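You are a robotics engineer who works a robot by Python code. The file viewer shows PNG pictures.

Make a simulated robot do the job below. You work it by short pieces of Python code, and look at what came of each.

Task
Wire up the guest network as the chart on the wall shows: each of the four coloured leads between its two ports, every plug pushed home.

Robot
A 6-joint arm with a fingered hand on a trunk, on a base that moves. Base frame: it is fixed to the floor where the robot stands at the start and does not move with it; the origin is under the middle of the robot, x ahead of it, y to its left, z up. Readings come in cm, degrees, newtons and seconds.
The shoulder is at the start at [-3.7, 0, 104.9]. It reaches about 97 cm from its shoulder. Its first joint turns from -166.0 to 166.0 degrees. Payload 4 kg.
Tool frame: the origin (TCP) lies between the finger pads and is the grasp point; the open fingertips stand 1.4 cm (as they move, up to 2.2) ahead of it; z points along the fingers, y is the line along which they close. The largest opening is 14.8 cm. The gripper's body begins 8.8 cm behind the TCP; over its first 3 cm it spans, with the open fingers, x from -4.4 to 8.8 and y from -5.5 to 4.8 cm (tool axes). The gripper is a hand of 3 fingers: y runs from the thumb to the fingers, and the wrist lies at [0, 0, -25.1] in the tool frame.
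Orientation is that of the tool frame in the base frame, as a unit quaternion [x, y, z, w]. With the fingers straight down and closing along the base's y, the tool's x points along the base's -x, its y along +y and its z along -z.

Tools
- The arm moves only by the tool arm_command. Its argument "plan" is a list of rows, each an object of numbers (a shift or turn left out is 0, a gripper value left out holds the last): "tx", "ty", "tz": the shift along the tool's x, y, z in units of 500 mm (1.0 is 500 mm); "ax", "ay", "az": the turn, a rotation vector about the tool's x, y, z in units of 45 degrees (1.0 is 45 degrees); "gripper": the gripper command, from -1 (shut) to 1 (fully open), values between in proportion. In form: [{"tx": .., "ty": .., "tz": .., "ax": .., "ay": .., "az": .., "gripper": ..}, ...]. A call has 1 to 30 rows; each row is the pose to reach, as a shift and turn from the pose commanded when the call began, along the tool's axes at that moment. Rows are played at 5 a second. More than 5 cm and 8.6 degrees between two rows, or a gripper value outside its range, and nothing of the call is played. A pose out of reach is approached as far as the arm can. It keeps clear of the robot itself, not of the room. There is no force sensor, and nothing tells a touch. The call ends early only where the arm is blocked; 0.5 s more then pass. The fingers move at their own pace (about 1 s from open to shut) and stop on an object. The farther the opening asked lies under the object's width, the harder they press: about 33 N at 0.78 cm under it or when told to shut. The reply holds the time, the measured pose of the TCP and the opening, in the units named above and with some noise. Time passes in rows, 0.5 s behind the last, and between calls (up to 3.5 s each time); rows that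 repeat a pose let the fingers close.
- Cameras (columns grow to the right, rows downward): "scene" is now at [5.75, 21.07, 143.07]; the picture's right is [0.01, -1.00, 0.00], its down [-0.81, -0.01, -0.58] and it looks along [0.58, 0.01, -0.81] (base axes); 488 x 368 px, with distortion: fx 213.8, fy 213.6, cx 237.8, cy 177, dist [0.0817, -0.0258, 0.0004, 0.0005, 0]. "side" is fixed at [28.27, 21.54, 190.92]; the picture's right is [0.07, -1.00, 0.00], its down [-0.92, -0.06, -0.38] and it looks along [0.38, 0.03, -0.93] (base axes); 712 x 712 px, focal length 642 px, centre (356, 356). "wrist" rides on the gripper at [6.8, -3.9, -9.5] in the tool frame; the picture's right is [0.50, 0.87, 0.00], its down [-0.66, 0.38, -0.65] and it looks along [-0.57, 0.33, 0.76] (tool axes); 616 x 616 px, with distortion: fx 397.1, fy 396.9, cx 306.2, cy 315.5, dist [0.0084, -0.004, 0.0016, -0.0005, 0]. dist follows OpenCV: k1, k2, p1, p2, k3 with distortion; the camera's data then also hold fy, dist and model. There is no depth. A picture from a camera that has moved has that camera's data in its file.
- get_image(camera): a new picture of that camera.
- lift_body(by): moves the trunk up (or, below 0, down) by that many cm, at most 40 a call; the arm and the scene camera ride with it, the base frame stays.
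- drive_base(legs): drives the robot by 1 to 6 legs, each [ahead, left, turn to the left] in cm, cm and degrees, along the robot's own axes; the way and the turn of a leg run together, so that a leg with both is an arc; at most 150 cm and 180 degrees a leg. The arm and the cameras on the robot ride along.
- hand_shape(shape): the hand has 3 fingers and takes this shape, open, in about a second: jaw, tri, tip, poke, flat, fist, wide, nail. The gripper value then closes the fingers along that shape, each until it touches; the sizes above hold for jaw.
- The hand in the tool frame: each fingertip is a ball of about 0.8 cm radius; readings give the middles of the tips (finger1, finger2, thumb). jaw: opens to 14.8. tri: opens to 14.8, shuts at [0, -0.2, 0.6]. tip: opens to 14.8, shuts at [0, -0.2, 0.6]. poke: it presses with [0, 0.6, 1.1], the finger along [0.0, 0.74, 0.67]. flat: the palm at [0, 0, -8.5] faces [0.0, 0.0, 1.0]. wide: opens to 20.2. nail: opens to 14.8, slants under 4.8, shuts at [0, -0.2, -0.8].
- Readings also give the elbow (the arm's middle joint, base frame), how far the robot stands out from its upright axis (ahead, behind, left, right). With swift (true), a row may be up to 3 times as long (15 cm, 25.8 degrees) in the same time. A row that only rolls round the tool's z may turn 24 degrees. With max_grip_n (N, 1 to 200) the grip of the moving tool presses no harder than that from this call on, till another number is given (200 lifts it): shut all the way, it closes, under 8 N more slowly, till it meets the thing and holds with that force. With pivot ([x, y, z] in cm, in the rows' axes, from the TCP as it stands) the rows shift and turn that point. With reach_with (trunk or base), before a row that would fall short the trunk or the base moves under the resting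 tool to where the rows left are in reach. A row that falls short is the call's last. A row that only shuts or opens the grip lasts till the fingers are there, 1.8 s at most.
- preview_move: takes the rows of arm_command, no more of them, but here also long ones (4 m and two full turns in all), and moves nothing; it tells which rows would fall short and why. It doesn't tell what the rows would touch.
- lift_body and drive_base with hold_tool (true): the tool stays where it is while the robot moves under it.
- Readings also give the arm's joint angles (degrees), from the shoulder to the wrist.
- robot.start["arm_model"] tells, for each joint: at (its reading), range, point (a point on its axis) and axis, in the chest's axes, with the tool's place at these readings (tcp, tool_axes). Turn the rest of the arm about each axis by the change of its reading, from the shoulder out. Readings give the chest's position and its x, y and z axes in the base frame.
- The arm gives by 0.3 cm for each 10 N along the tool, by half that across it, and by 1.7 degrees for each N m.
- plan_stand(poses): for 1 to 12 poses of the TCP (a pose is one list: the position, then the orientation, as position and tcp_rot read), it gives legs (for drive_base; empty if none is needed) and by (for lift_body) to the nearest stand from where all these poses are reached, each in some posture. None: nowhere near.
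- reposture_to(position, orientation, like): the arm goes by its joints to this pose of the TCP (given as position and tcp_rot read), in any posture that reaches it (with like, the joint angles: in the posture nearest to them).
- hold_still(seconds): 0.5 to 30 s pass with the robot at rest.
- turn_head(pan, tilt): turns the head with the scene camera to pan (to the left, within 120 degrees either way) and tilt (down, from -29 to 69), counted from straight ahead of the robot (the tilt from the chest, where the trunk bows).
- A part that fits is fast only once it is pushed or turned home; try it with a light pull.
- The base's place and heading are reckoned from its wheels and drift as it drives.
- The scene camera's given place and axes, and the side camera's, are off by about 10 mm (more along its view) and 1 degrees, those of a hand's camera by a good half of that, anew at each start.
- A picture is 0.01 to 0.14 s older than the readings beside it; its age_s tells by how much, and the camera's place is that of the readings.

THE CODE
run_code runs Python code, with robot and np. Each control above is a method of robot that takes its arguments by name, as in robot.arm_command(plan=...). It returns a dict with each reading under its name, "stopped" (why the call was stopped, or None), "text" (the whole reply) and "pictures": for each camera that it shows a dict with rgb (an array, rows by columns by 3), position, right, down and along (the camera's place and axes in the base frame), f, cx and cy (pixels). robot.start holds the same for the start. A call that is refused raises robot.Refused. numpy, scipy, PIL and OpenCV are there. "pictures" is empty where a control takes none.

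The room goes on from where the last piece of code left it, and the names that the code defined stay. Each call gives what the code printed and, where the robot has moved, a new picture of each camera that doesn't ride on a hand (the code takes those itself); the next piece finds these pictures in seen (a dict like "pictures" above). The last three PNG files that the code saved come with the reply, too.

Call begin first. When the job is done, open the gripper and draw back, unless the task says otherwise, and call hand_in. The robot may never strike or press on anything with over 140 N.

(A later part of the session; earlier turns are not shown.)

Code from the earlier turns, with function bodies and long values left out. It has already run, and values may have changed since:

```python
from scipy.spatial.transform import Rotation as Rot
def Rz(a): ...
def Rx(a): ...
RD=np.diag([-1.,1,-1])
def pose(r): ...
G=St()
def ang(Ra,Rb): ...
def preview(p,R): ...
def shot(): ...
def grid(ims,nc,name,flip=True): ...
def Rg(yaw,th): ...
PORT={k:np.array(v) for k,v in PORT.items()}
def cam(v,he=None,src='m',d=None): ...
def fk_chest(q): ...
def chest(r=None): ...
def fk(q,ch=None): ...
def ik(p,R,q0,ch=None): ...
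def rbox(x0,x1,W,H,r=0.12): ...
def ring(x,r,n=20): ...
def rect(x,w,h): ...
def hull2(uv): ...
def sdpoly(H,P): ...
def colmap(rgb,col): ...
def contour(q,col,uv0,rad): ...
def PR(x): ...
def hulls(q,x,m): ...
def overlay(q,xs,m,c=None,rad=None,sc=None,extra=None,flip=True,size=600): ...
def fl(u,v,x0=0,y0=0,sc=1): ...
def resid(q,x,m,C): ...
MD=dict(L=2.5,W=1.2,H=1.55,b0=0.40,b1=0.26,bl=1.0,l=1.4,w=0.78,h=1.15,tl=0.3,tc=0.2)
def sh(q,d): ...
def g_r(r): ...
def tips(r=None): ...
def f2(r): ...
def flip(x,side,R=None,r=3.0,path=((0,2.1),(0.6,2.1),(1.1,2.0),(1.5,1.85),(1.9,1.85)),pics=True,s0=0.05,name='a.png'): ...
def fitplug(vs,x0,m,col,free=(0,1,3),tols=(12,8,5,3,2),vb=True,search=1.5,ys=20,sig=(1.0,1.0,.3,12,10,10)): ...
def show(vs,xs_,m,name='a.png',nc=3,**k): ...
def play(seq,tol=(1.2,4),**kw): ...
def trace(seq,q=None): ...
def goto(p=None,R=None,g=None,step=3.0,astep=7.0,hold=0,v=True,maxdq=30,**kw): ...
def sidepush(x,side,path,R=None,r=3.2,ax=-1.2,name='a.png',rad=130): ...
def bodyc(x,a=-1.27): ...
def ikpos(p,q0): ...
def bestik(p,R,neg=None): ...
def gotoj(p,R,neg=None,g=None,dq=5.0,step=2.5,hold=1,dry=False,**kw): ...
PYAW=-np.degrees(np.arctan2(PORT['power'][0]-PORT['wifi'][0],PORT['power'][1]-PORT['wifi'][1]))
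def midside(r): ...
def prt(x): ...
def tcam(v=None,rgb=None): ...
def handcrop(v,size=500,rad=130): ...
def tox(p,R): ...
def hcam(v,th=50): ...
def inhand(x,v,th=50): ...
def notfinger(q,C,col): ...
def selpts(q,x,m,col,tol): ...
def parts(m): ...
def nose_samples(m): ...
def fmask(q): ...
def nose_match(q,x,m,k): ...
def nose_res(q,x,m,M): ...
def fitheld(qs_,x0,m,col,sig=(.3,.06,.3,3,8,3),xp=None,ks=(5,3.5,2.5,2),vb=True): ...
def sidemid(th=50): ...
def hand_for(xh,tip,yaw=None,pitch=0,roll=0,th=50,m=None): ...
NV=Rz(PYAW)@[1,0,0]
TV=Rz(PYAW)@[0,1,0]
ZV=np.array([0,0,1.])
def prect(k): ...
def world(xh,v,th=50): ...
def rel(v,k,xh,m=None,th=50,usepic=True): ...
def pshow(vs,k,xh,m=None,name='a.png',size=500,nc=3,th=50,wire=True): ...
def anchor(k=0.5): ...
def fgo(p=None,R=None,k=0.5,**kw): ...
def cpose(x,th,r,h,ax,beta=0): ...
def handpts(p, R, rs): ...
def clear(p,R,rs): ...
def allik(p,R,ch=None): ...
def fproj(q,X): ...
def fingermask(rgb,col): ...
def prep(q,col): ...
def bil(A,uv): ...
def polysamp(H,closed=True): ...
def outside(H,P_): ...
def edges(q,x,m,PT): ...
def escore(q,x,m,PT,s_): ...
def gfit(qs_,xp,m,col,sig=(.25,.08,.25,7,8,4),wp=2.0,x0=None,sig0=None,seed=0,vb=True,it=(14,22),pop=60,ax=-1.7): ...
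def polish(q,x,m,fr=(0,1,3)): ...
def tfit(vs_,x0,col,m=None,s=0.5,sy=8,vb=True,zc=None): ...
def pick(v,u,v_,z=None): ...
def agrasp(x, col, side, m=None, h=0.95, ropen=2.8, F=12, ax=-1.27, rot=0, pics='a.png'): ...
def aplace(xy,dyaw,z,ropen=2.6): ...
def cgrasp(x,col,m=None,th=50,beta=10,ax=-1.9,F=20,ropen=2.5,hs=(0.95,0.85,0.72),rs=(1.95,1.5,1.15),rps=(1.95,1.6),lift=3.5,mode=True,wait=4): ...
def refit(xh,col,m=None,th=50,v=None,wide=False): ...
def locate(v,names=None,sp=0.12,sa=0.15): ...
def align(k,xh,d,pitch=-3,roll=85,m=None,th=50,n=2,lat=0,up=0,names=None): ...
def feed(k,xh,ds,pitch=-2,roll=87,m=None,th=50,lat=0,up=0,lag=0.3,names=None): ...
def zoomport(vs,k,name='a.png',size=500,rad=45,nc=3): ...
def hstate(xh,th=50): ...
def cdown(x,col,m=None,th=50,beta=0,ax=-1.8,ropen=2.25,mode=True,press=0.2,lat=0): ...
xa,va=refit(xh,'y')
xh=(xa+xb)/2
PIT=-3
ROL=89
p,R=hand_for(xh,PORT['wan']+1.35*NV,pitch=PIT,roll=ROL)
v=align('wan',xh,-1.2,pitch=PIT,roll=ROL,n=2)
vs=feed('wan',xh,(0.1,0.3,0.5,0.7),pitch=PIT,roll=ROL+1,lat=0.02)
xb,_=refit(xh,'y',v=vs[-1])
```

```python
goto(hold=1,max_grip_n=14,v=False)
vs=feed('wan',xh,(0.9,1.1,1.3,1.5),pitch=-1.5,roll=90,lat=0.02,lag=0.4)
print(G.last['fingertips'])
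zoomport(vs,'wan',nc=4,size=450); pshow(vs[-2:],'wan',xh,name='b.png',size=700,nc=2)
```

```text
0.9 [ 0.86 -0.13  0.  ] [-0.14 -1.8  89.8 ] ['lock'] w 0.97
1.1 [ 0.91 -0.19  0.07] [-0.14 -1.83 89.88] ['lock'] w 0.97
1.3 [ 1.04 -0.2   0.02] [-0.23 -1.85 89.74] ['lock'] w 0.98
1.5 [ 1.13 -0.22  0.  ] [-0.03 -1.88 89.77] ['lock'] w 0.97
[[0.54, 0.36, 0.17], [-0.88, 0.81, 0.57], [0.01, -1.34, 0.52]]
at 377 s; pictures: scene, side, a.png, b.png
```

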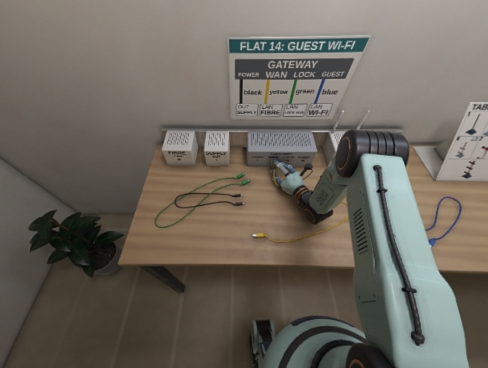

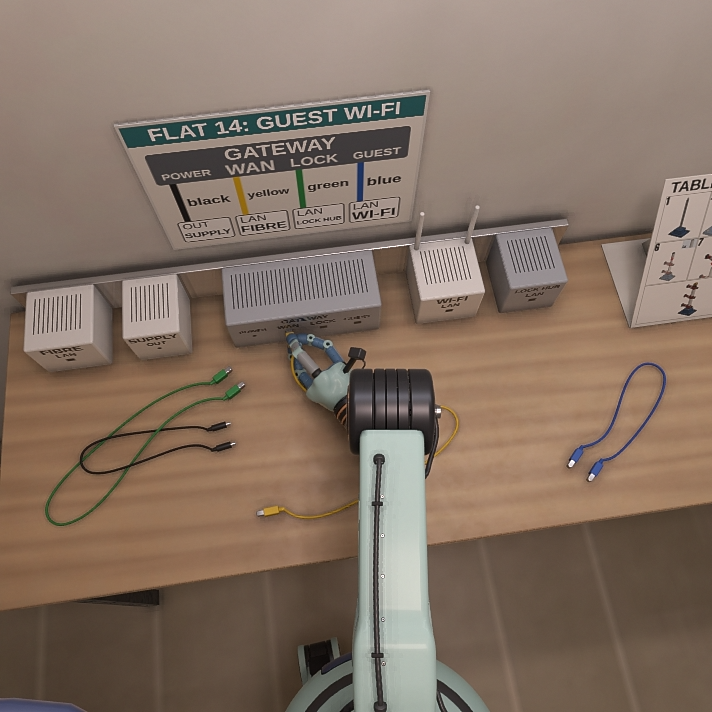

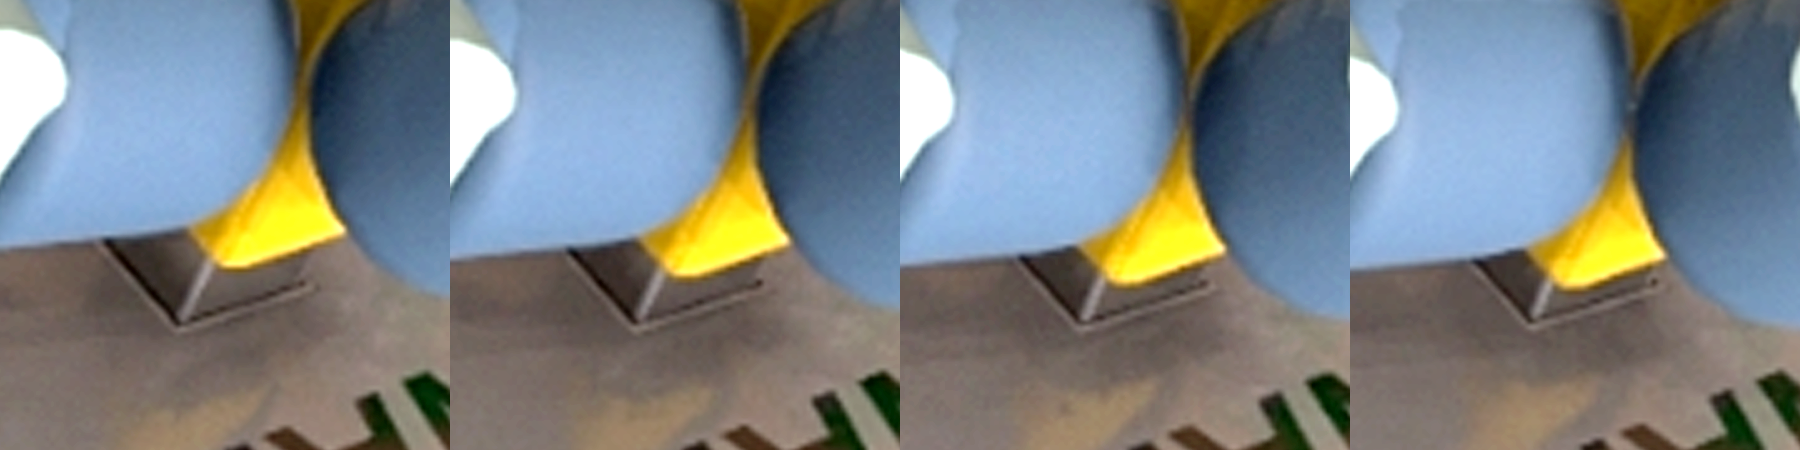

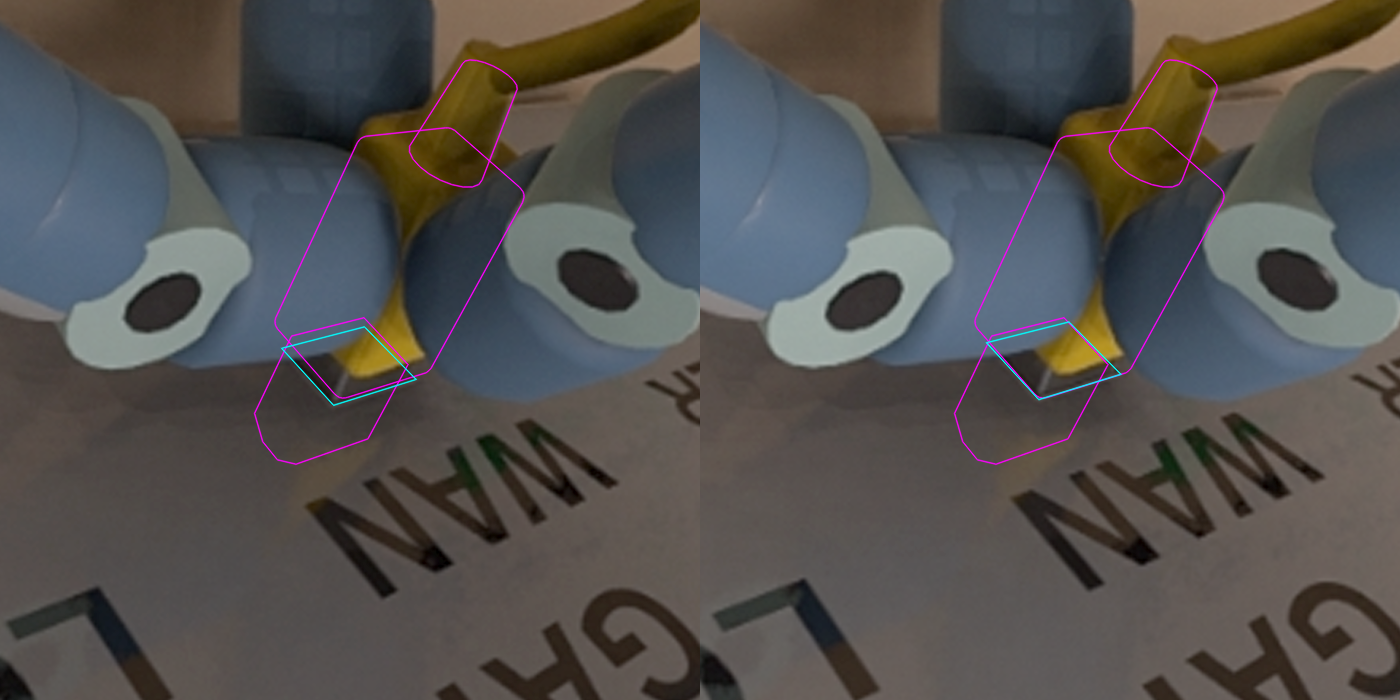

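```python
vs=feed('wan',xh,(1.6,1.8,2.0,2.2),pitch=-1.5,roll=90,lat=-0.15,lag=0.65)
print(G.last['fingertips'])
zoomport(vs,'wan',nc=4,size=450); pshow(vs[-2:],'wan',xh,name='b.png',size=700,nc=2)
```

```text
1.6 [ 1.24 -0.28 -0.  ] [-0.03 -1.85 89.86] ['lock'] w 0.97
1.8 [ 1.31 -0.31 -0.03] [-0.05 -1.92 89.86] ['lock'] w 1.04
2.0 [ 1.37 -0.39  0.01] [-0.01 -1.97 89.9 ] ['lock'] w 1.04
2.2 [ 1.58 -0.34 -0.07] [ 0.06 -2.   89.88] ['lock'] w 1.05
[[0.31, 0.22, 0.11], [-0.88, 0.81, 0.57], [0.01, -1.34, 0.52]]
at 379 s; pictures: scene, side, a.png, b.png
```

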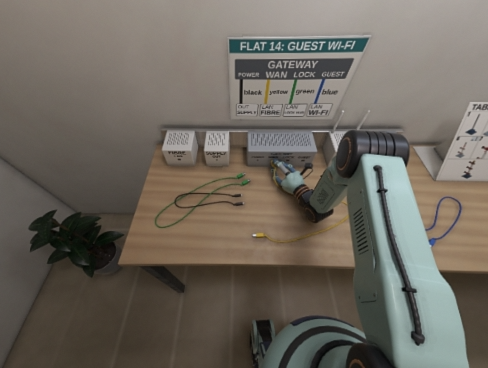

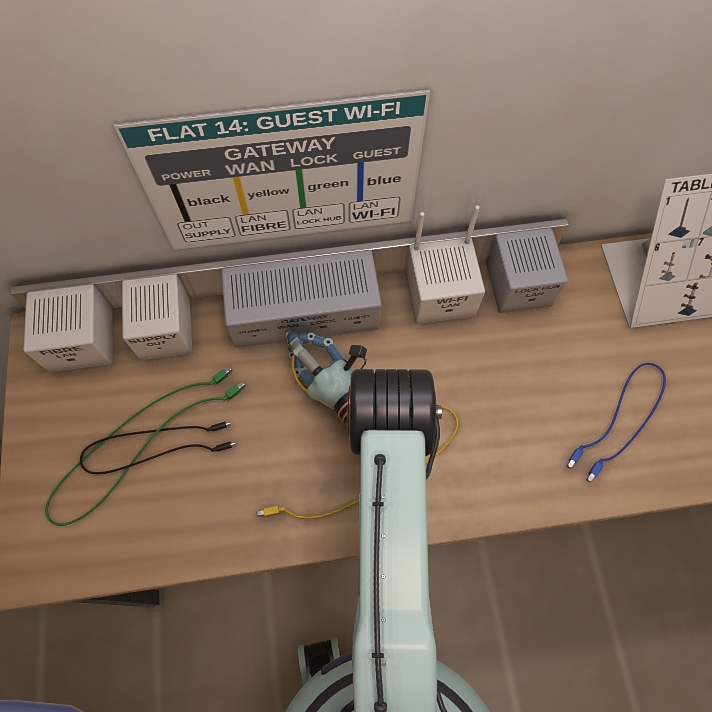

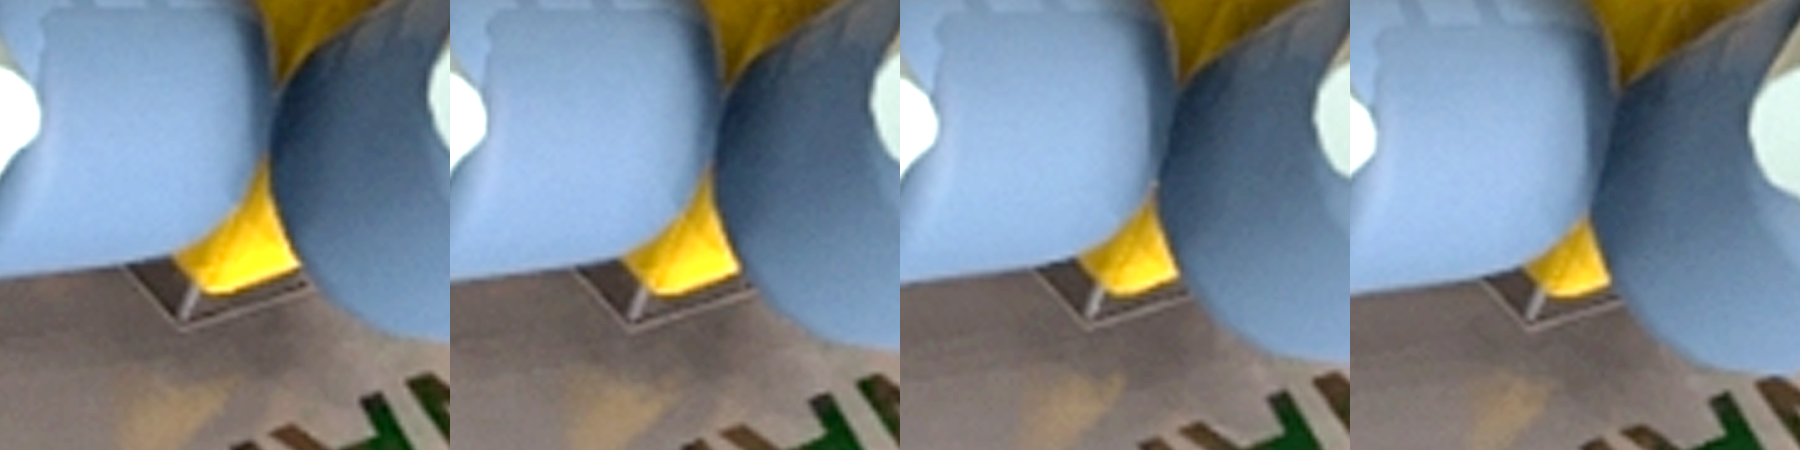

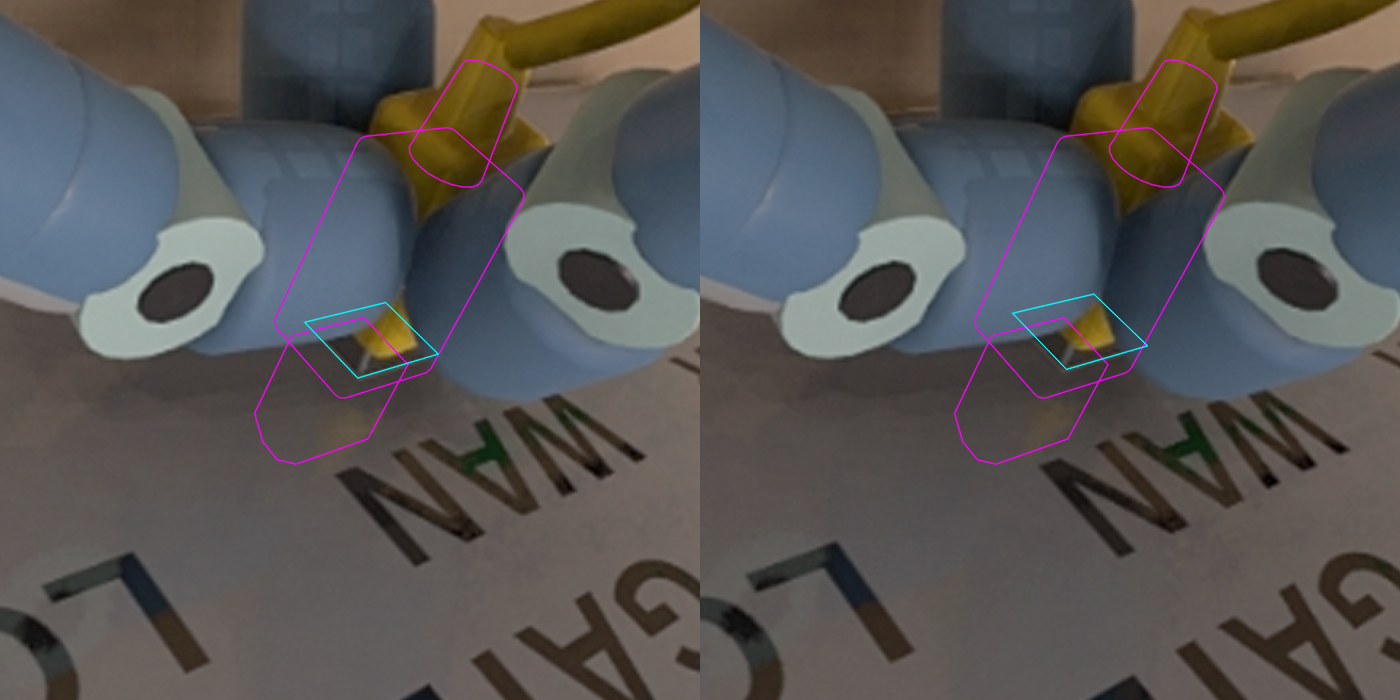

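```python
ws=[]
goto(G.p-0.55*NV-0.1*TV,step=0.3,v=False); goto(hold=2,max_grip_n=2,v=False); ws.append(locate(shot()))
goto(G.p-0.9*NV,step=0.2,hold=1,v=False); ws.append(locate(shot())); print(G.last['fingertips'],G.last['grip_width'])
def elev(R,deg):
    ax=np.cross(ZV,R[:,2]); ax/=np.linalg.norm(ax); return Rot.from_rotvec(np.radians(deg)*ax).as_matrix()@R
goto(G.p+[0,0,0.15],elev(G.R,6),g=g_r(2.1),hold=2,v=False); ws.append(locate(shot())); print(G.last['fingertips'],pose(G.last)[0]-G.p)
goto(G.p-1.5*NV-1.5*TV+[0,0,0.5],elev(G.R,4),step=0.5,hold=1,v=False); ws.append(locate(shot()))
grid([overlay(cam(v),np.zeros(6),None,c=PORT['wan']-1.5*NV,size=600,rad=130) for v in ws],2,'a.png',False)
```

```text
[[0.77, 0.54, 0.36], [-1.06, 0.8, 0.64], [-0.07, -1.31, 0.62]] 1.0
[[1.76, 0.97, 0.52], [-1.82, 1.11, 0.58], [-0.01, -2.08, 0.64]] [-0.01 -0.05  0.09]
at 384 s; pictures: scene, side, a.png
```

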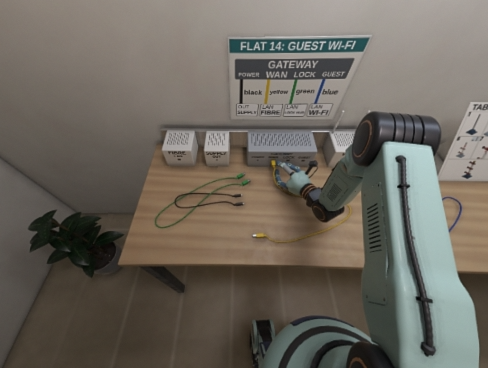

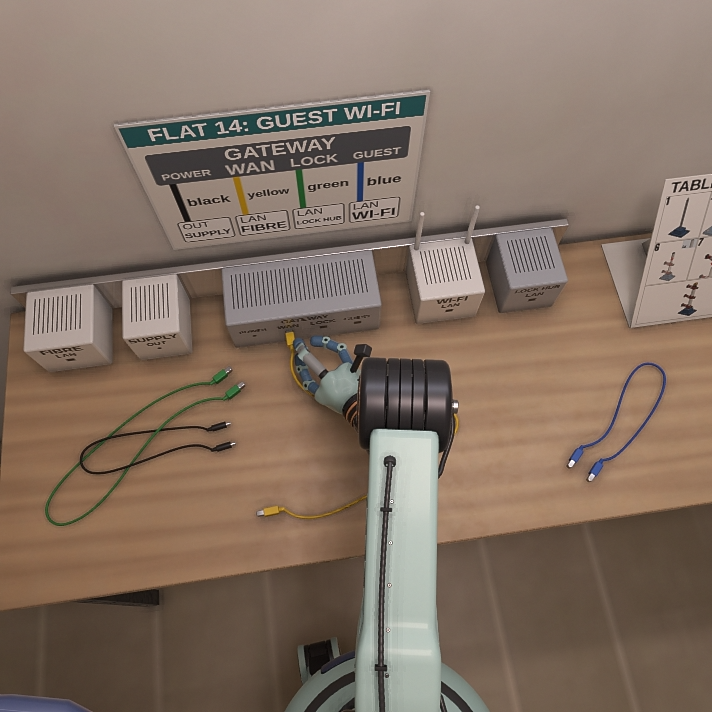

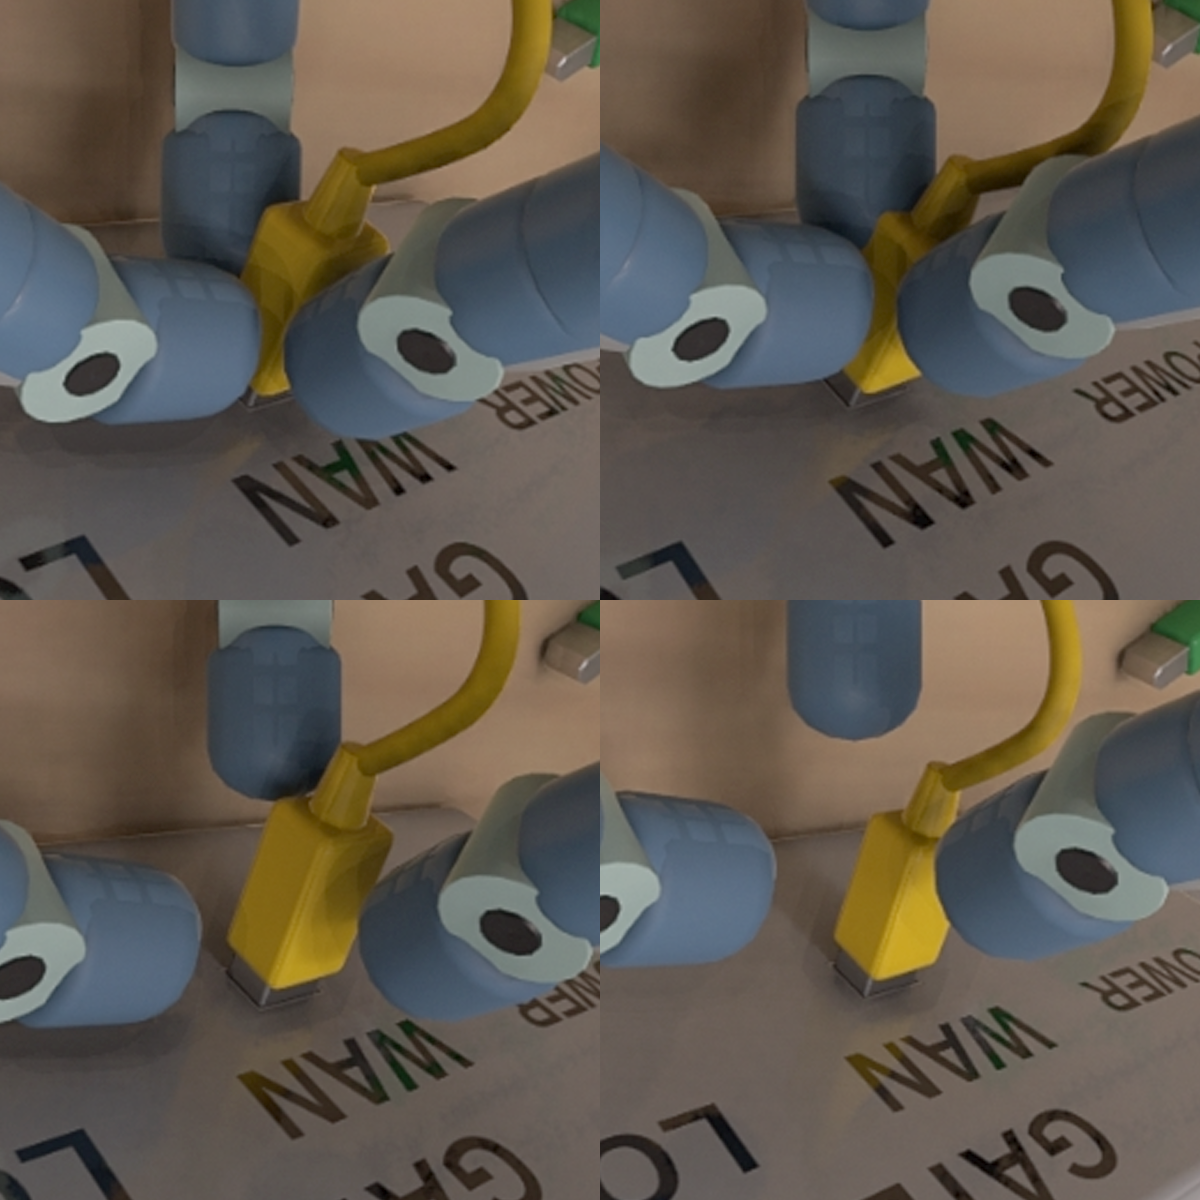

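```python
def seated(vs_,k,col,gap=0.4,m=None,vb=True):
    m=dict(m or MD); m.update(l=0.06,tl=0.01,tc=0.005)
    x0=np.r_[PORT[k]-gap*NV,PYAW,0,0 if m.get('round') else 90]
    x=gfit([cam(v) for v in vs_],x0,m,col,sig=(.3,.05,.05,2.5,2.5,0 if m.get('round') else 2),wp=2,it=(8,12),pop=40,ax=0,vb=False)
    e=Rz(PYAW).T@(x[:3]-PORT[k])
    if vb: print(k,'gap %.2f'%-e[0],'off',e[1:],'ang',x[3:]-[PYAW,0,0])
    return x,-e[0],m
for v in ws[2:]: xw,gap,mm=seated([v],'wan','y')
def bootpose(k,gap,back,th=58,yaw=4,roll=90,m=None,r=1.25):
    m=m or MD
    R=Rz(PYAW)@Rx(roll)@Rz(-yaw)@Rg(0,th); c=PORT[k]-(gap+m['L']+back)*NV
    return c-R@midside(r),R
p,R=bootpose('wan',gap,0.95,yaw=6); print(clear(p,R,[2.1]*3),clear(p,R,[.3,1.2,1.2]),p-G.p,ang(R,G.R))
goto(p+[0,0,0.15],R,step=0.4,hold=1,v=False); v0=locate(shot()); print(v0['pt']-G.p); off=G.p-v0['pt']
r=goto(p+off*[1,1,0.5],R,g=g_r(0.9),hold=4,max_grip_n=6,v=False); v1=locate(shot()); print(r['grip_width'],r['fingertips'])
def prel(k): return np.round((tips()-PORT[k])@Rz(PYAW),2).ravel()
print(prel('wan'))
grid([overlay(cam(v),xw,mm,c=PORT['wan']-2*NV,size=700,rad=130) for v in(v0,v1)],2,'a.png',False)
```

```text
wan gap 0.47 off [0.02 0.04] ang [ 0.78 -1.37 88.79]
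wan gap 0.45 off [0.01 0.01] ang [ 1.46 -1.36 89.7 ]
low -0.48 (part 6) front -1.58 (part 0) low 0.08 (part 6) front -2.53 (part 0) [ 0.26  1.86 -0.79] 9.881082589562817
[ 0.15 -0.02  0.09]
0.35 [[0.91, 0.44, 0.51], [-1.16, 0.7, 0.66], [-0.08, -0.91, 0.61]]
[-3.4  -1.51 -0.01 -4.29 -0.02 -1.18 -4.04 -0.15  0.74]
at 388 s; pictures: scene, side, a.png
```

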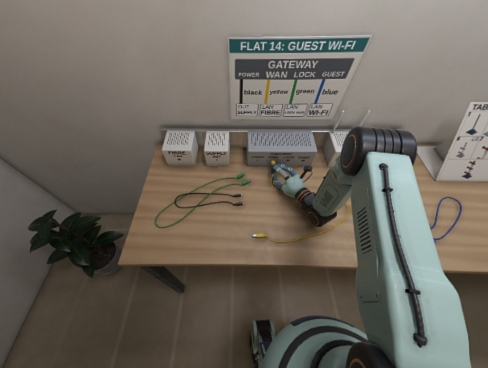

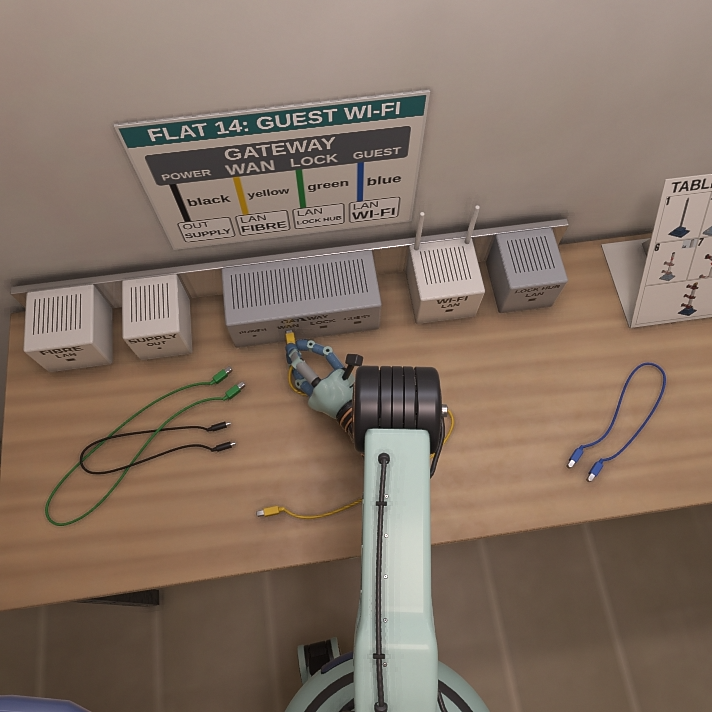

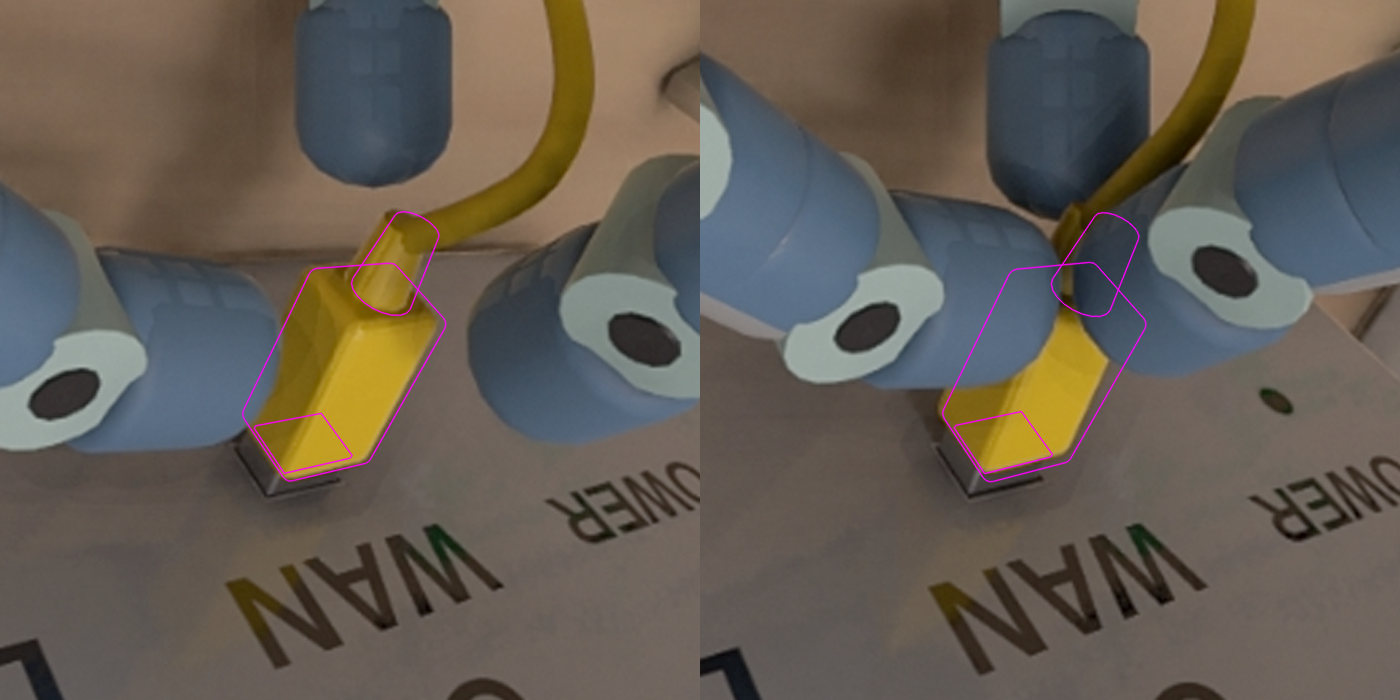

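```python
goto(G.p+[0,0,0.15],v=False); p0=G.p.copy(); v=locate(shot()); e0=v['pt']-G.p; ws=[]
for d in(0.4,0.7,1.0,1.25,1.5,1.75):
    r=goto(p0+d*NV,step=0.25,hold=1,v=False); v=locate(shot()); ws.append(v); e=Rz(PYAW).T@(v['pt']-G.p-e0)
    print(d,'lag',e,prel('wan'),r['grip_width'])
    if e[0]<-0.9: break
grid([overlay(cam(v),xw,None,c=PORT['wan']-1.3*NV,size=500,rad=85) for v in ws],3,'a.png',False)
```

```text
0.4 lag [-0.28 -0.05  0.01] [-3.29 -1.28 -0.04 -4.05  0.09 -1.08 -3.97 -0.13  0.86] 0.29
0.7 lag [-0.45 -0.07 -0.01] [-3.14 -1.33  0.06 -3.8  -0.01 -0.96 -3.65 -0.17  0.8 ] 0.36
1.0 lag [-0.5 -0.1  0. ] [-3.05 -1.23  0.12 -3.7  -0.12 -0.86 -3.43 -0.16  0.82] 0.36
1.25 lag [-0.48 -0.12  0.  ] [-2.73 -1.27  0.04 -3.37 -0.21 -0.86 -3.13 -0.2   0.76] 0.33
1.5 lag [-0.55 -0.09 -0.  ] [-2.52 -1.23  0.03 -3.16 -0.17 -0.87 -2.92 -0.16  0.75] 0.33
1.75 lag [-0.77 -0.12 -0.01] [-2.49 -1.26  0.02 -3.15 -0.21 -0.88 -2.9  -0.19  0.74] 0.33
at 393 s; pictures: scene, side, a.png
```

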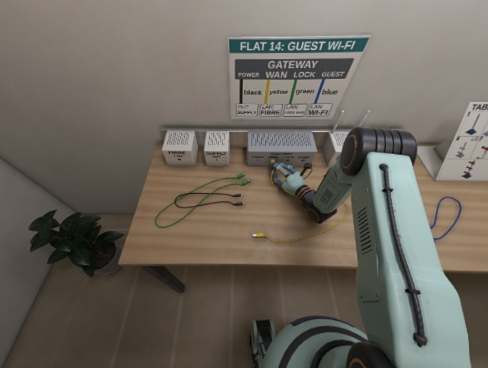

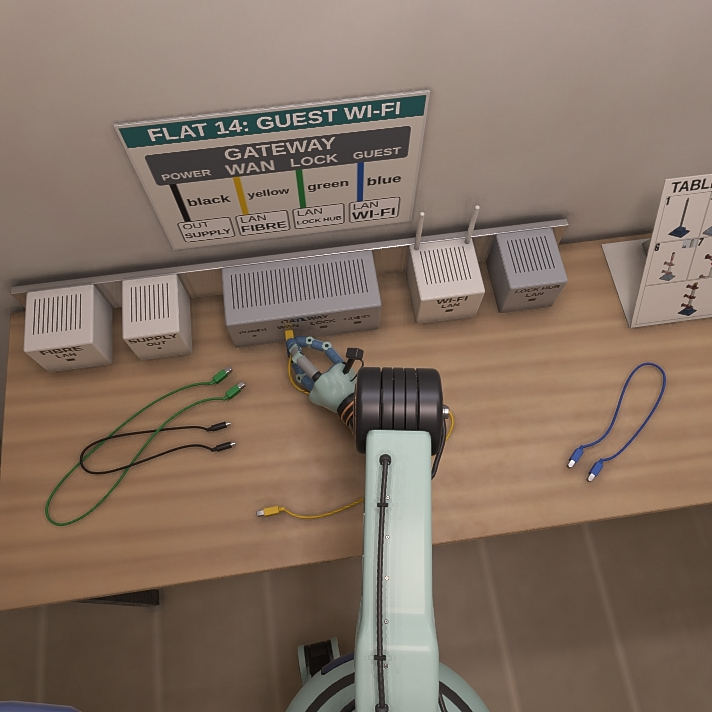

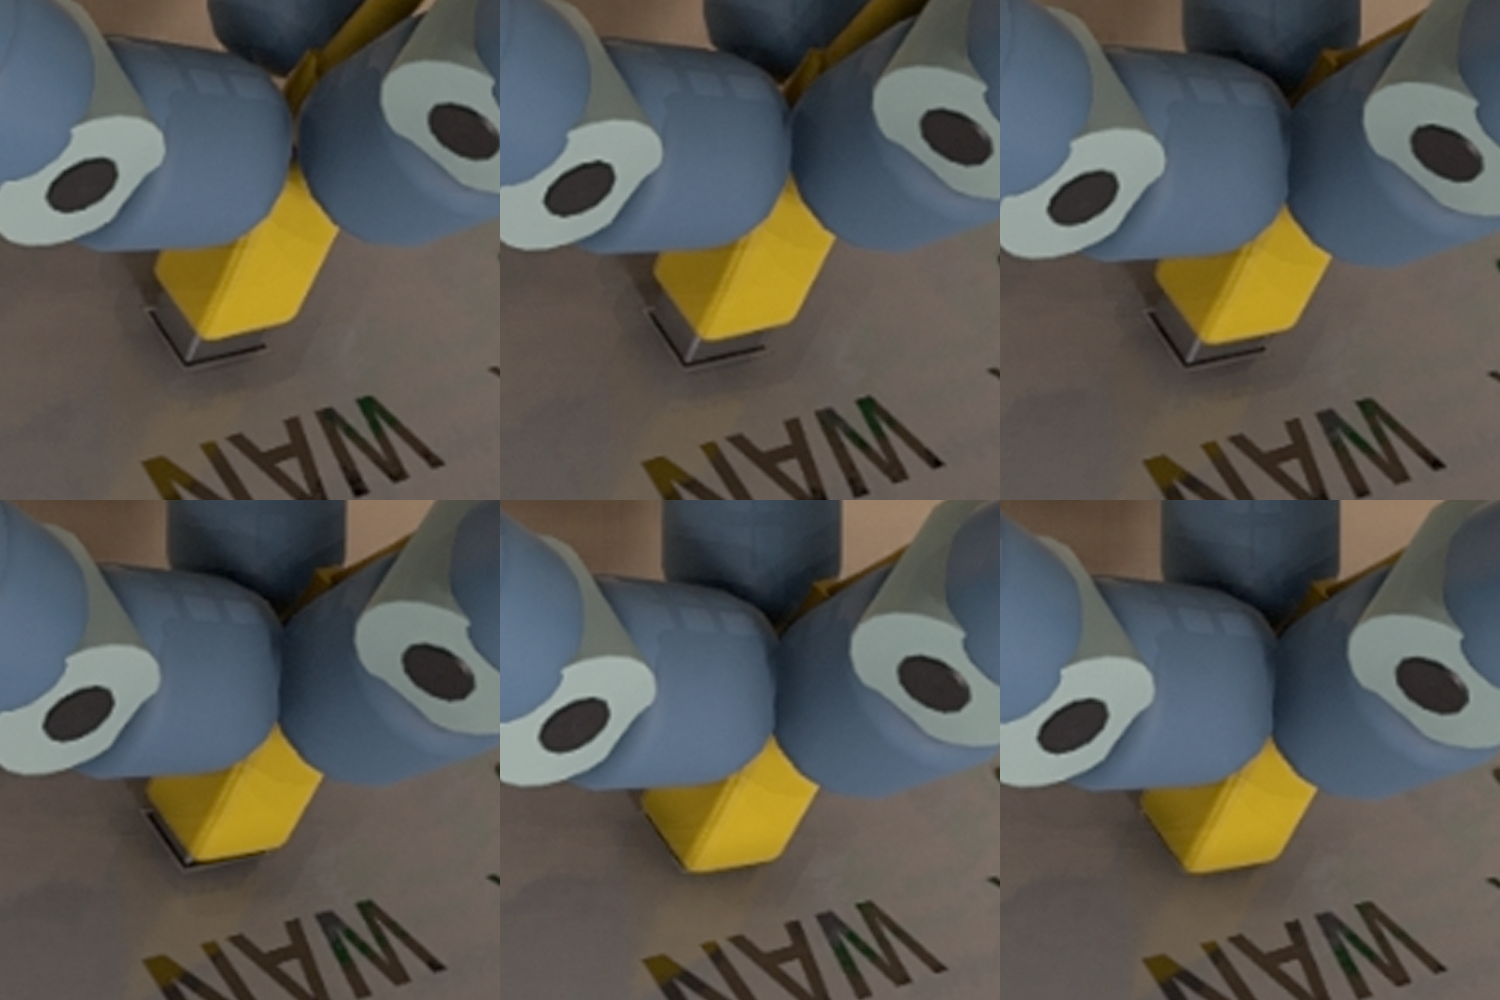

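```python
r=goto(p0+2.0*NV,step=0.25,hold=1,v=False); v=locate(shot()); print(Rz(PYAW).T@(v['pt']-G.p-e0),prel('wan'))
goto(p0+1.0*NV,step=0.35,v=False); goto(p0+0.6*NV,step=0.2,hold=1,v=False); print(prel('wan'))
goto(G.p+[0,0,0.15],elev(G.R,6),g=g_r(2.1),hold=2,v=False); ws=[locate(shot())]
goto(G.p-0.6*NV-1.6*TV+[0,0,0.5],elev(G.R,4),step=0.5,hold=1,v=False); ws.append(locate(shot()))
goto(G.p-1.5*NV-2.5*TV+[0,0,1.5],elev(G.R,4),g=g_r(2.6),step=0.7,hold=1,v=False); ws.append(locate(shot()))
for v in ws: xw,gap,mm=seated([v],'wan','y',0.1)
grid([overlay(cam(v),xw,mm,c=PORT['wan']-1.5*NV,size=600,rad=100) for v in ws],3,'a.png',False)
fgo(G.p+[-3,-2,4],step=1); 
```

```text
[-0.97 -0.15 -0.03] [-2.56 -1.45  0.04 -3.12 -0.33 -0.92 -2.91 -0.34  0.87]
[-2.78 -1.15 -0.09 -3.35 -0.29 -0.86 -3.22 -0.1   0.68]
wan gap 0.05 off [0.04 0.01] ang [-1.6  -0.74 89.74]
wan gap 0.02 off [0.04 0.01] ang [-1.55 -0.47 90.04]
wan gap 0.04 off [0.03 0.01] ang [-1.62 -0.71 89.54]
at [73.92 12.65 89.15] err [-0.08  0.04  0.08] ang 0.47 w 3.46 q [19.3, 52.8, 0.0, 119.0, -51.9, -70.2, 156.7]
at 400 s; pictures: scene, side, a.png
```

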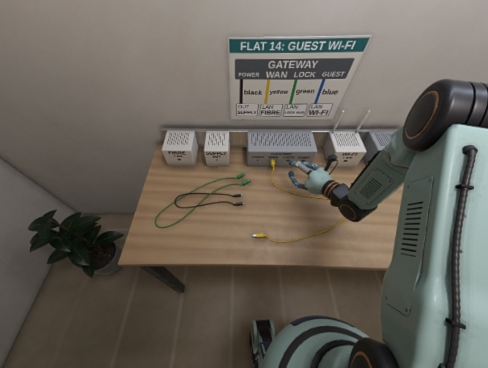

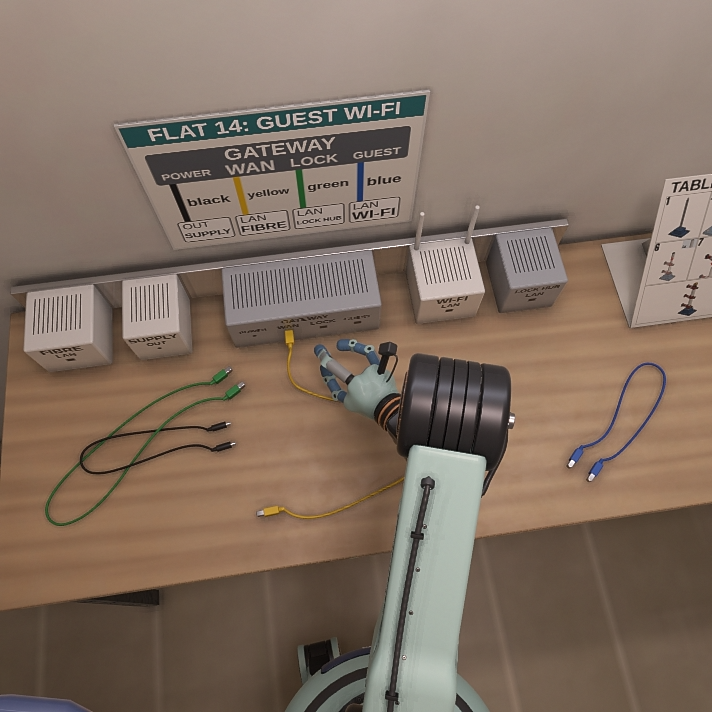

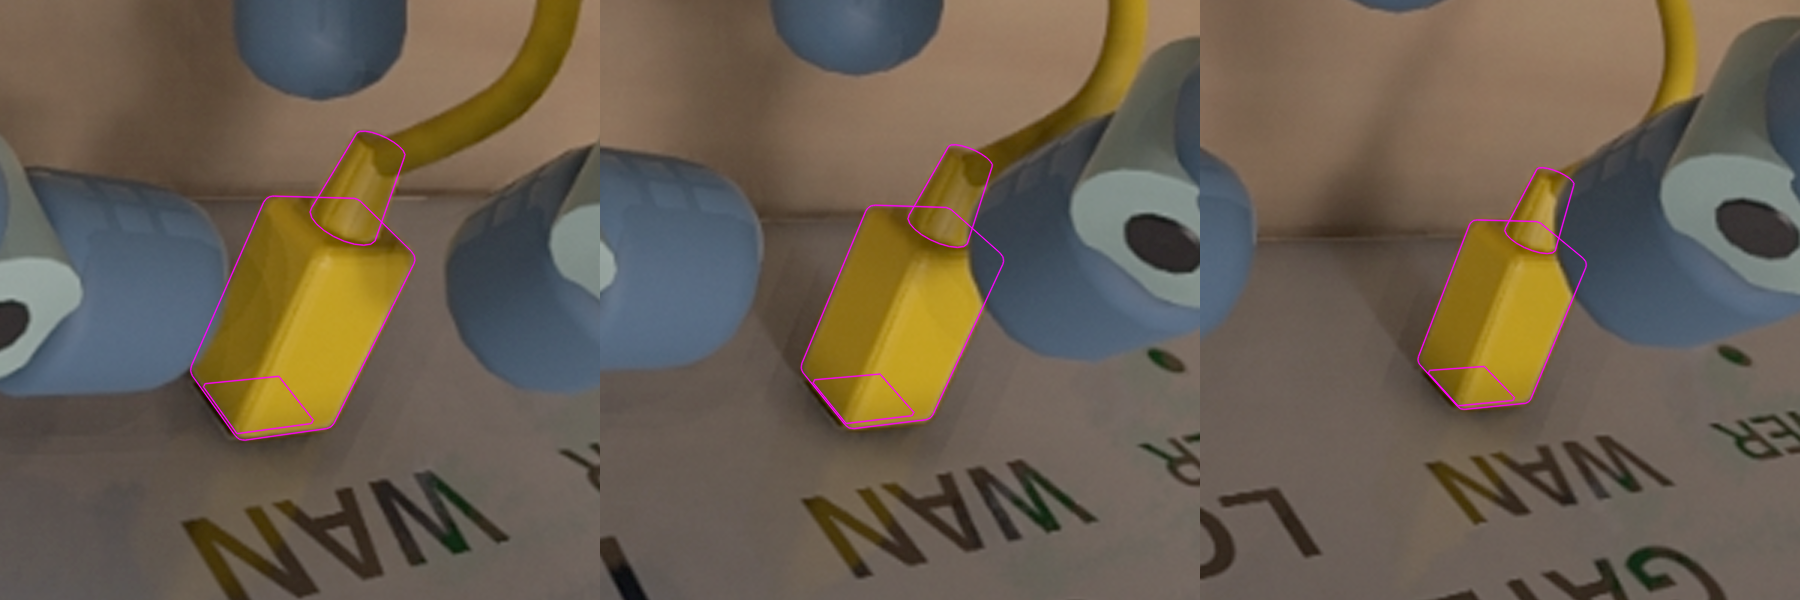

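```python
gotoj((66,18,92),Rg(20,40),neg=True,g=g_r(7)); 
gotoj((64,26,90),Rz(-10)@RD,neg=False); anchor(0.7); K=[]
for p,R in [((63,31,84),Rz(-30)@RD),((64,33,83.5),Rz(40)@RD),((64,34,84),Rz(-90)@RD),((62,48,87),Rz(-20)@RD),((68,52,88),Rz(-30)@RD),((68,40,88),Rz(-10)@RD)]:
    fgo(p,R,hold=2); K.append(shot())
grid(K,3,'a.png')
```

```text
at [65.84 18.   92.1 ] err [-0.16  0.    0.1 ] ang 0.44 w 12.22 q [2.6, 27.7, 0.0, 135.7, -30.3, -30.4, 68.6]
at [63.93 25.92 90.05] err [-0.07 -0.08  0.05] ang 0.52 w 12.22 q [-14.6, 33.8, 0.0, 107.5, -2.7, 33.6, -63.8]
at [62.82 31.05 83.97] err [-0.18  0.05 -0.03] ang 0.36 w 12.22 q [-20.4, 41.6, 0.0, 105.9, -4.8, 27.2, -35.4]
at [64.14 33.03 83.47] err [ 0.14  0.03 -0.03] ang 0.11 w 12.22 q [-21.9, 43.9, 0.0, 101.6, -4.6, 29.3, -104.3]
at [64.   34.   84.05] err [0.   0.   0.05] ang 0.36 w 12.22 q [-22.9, 43.4, 0.0, 101.6, -4.3, 29.6, 26.4]
at [61.87 47.96 87.03] err [-0.13 -0.04  0.03] ang 0.35 w 12.22 q [-37.1, 45.8, 0.0, 89.7, -5.3, 39.8, -29.5]
at [68.26 51.93 88.06] err [ 0.26 -0.07  0.06] ang 0.41 w 12.22 q [-36.5, 55.0, 0.0, 67.8, -4.0, 53.1, -21.5]
at [68.05 39.93 87.8 ] err [ 0.05 -0.07 -0.2 ] ang 0.27 w 12.22 q [-27.0, 45.6, 0.0, 87.3, -3.4, 42.0, -50.9]
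at 424 s; pictures: scene, side, a.png
```

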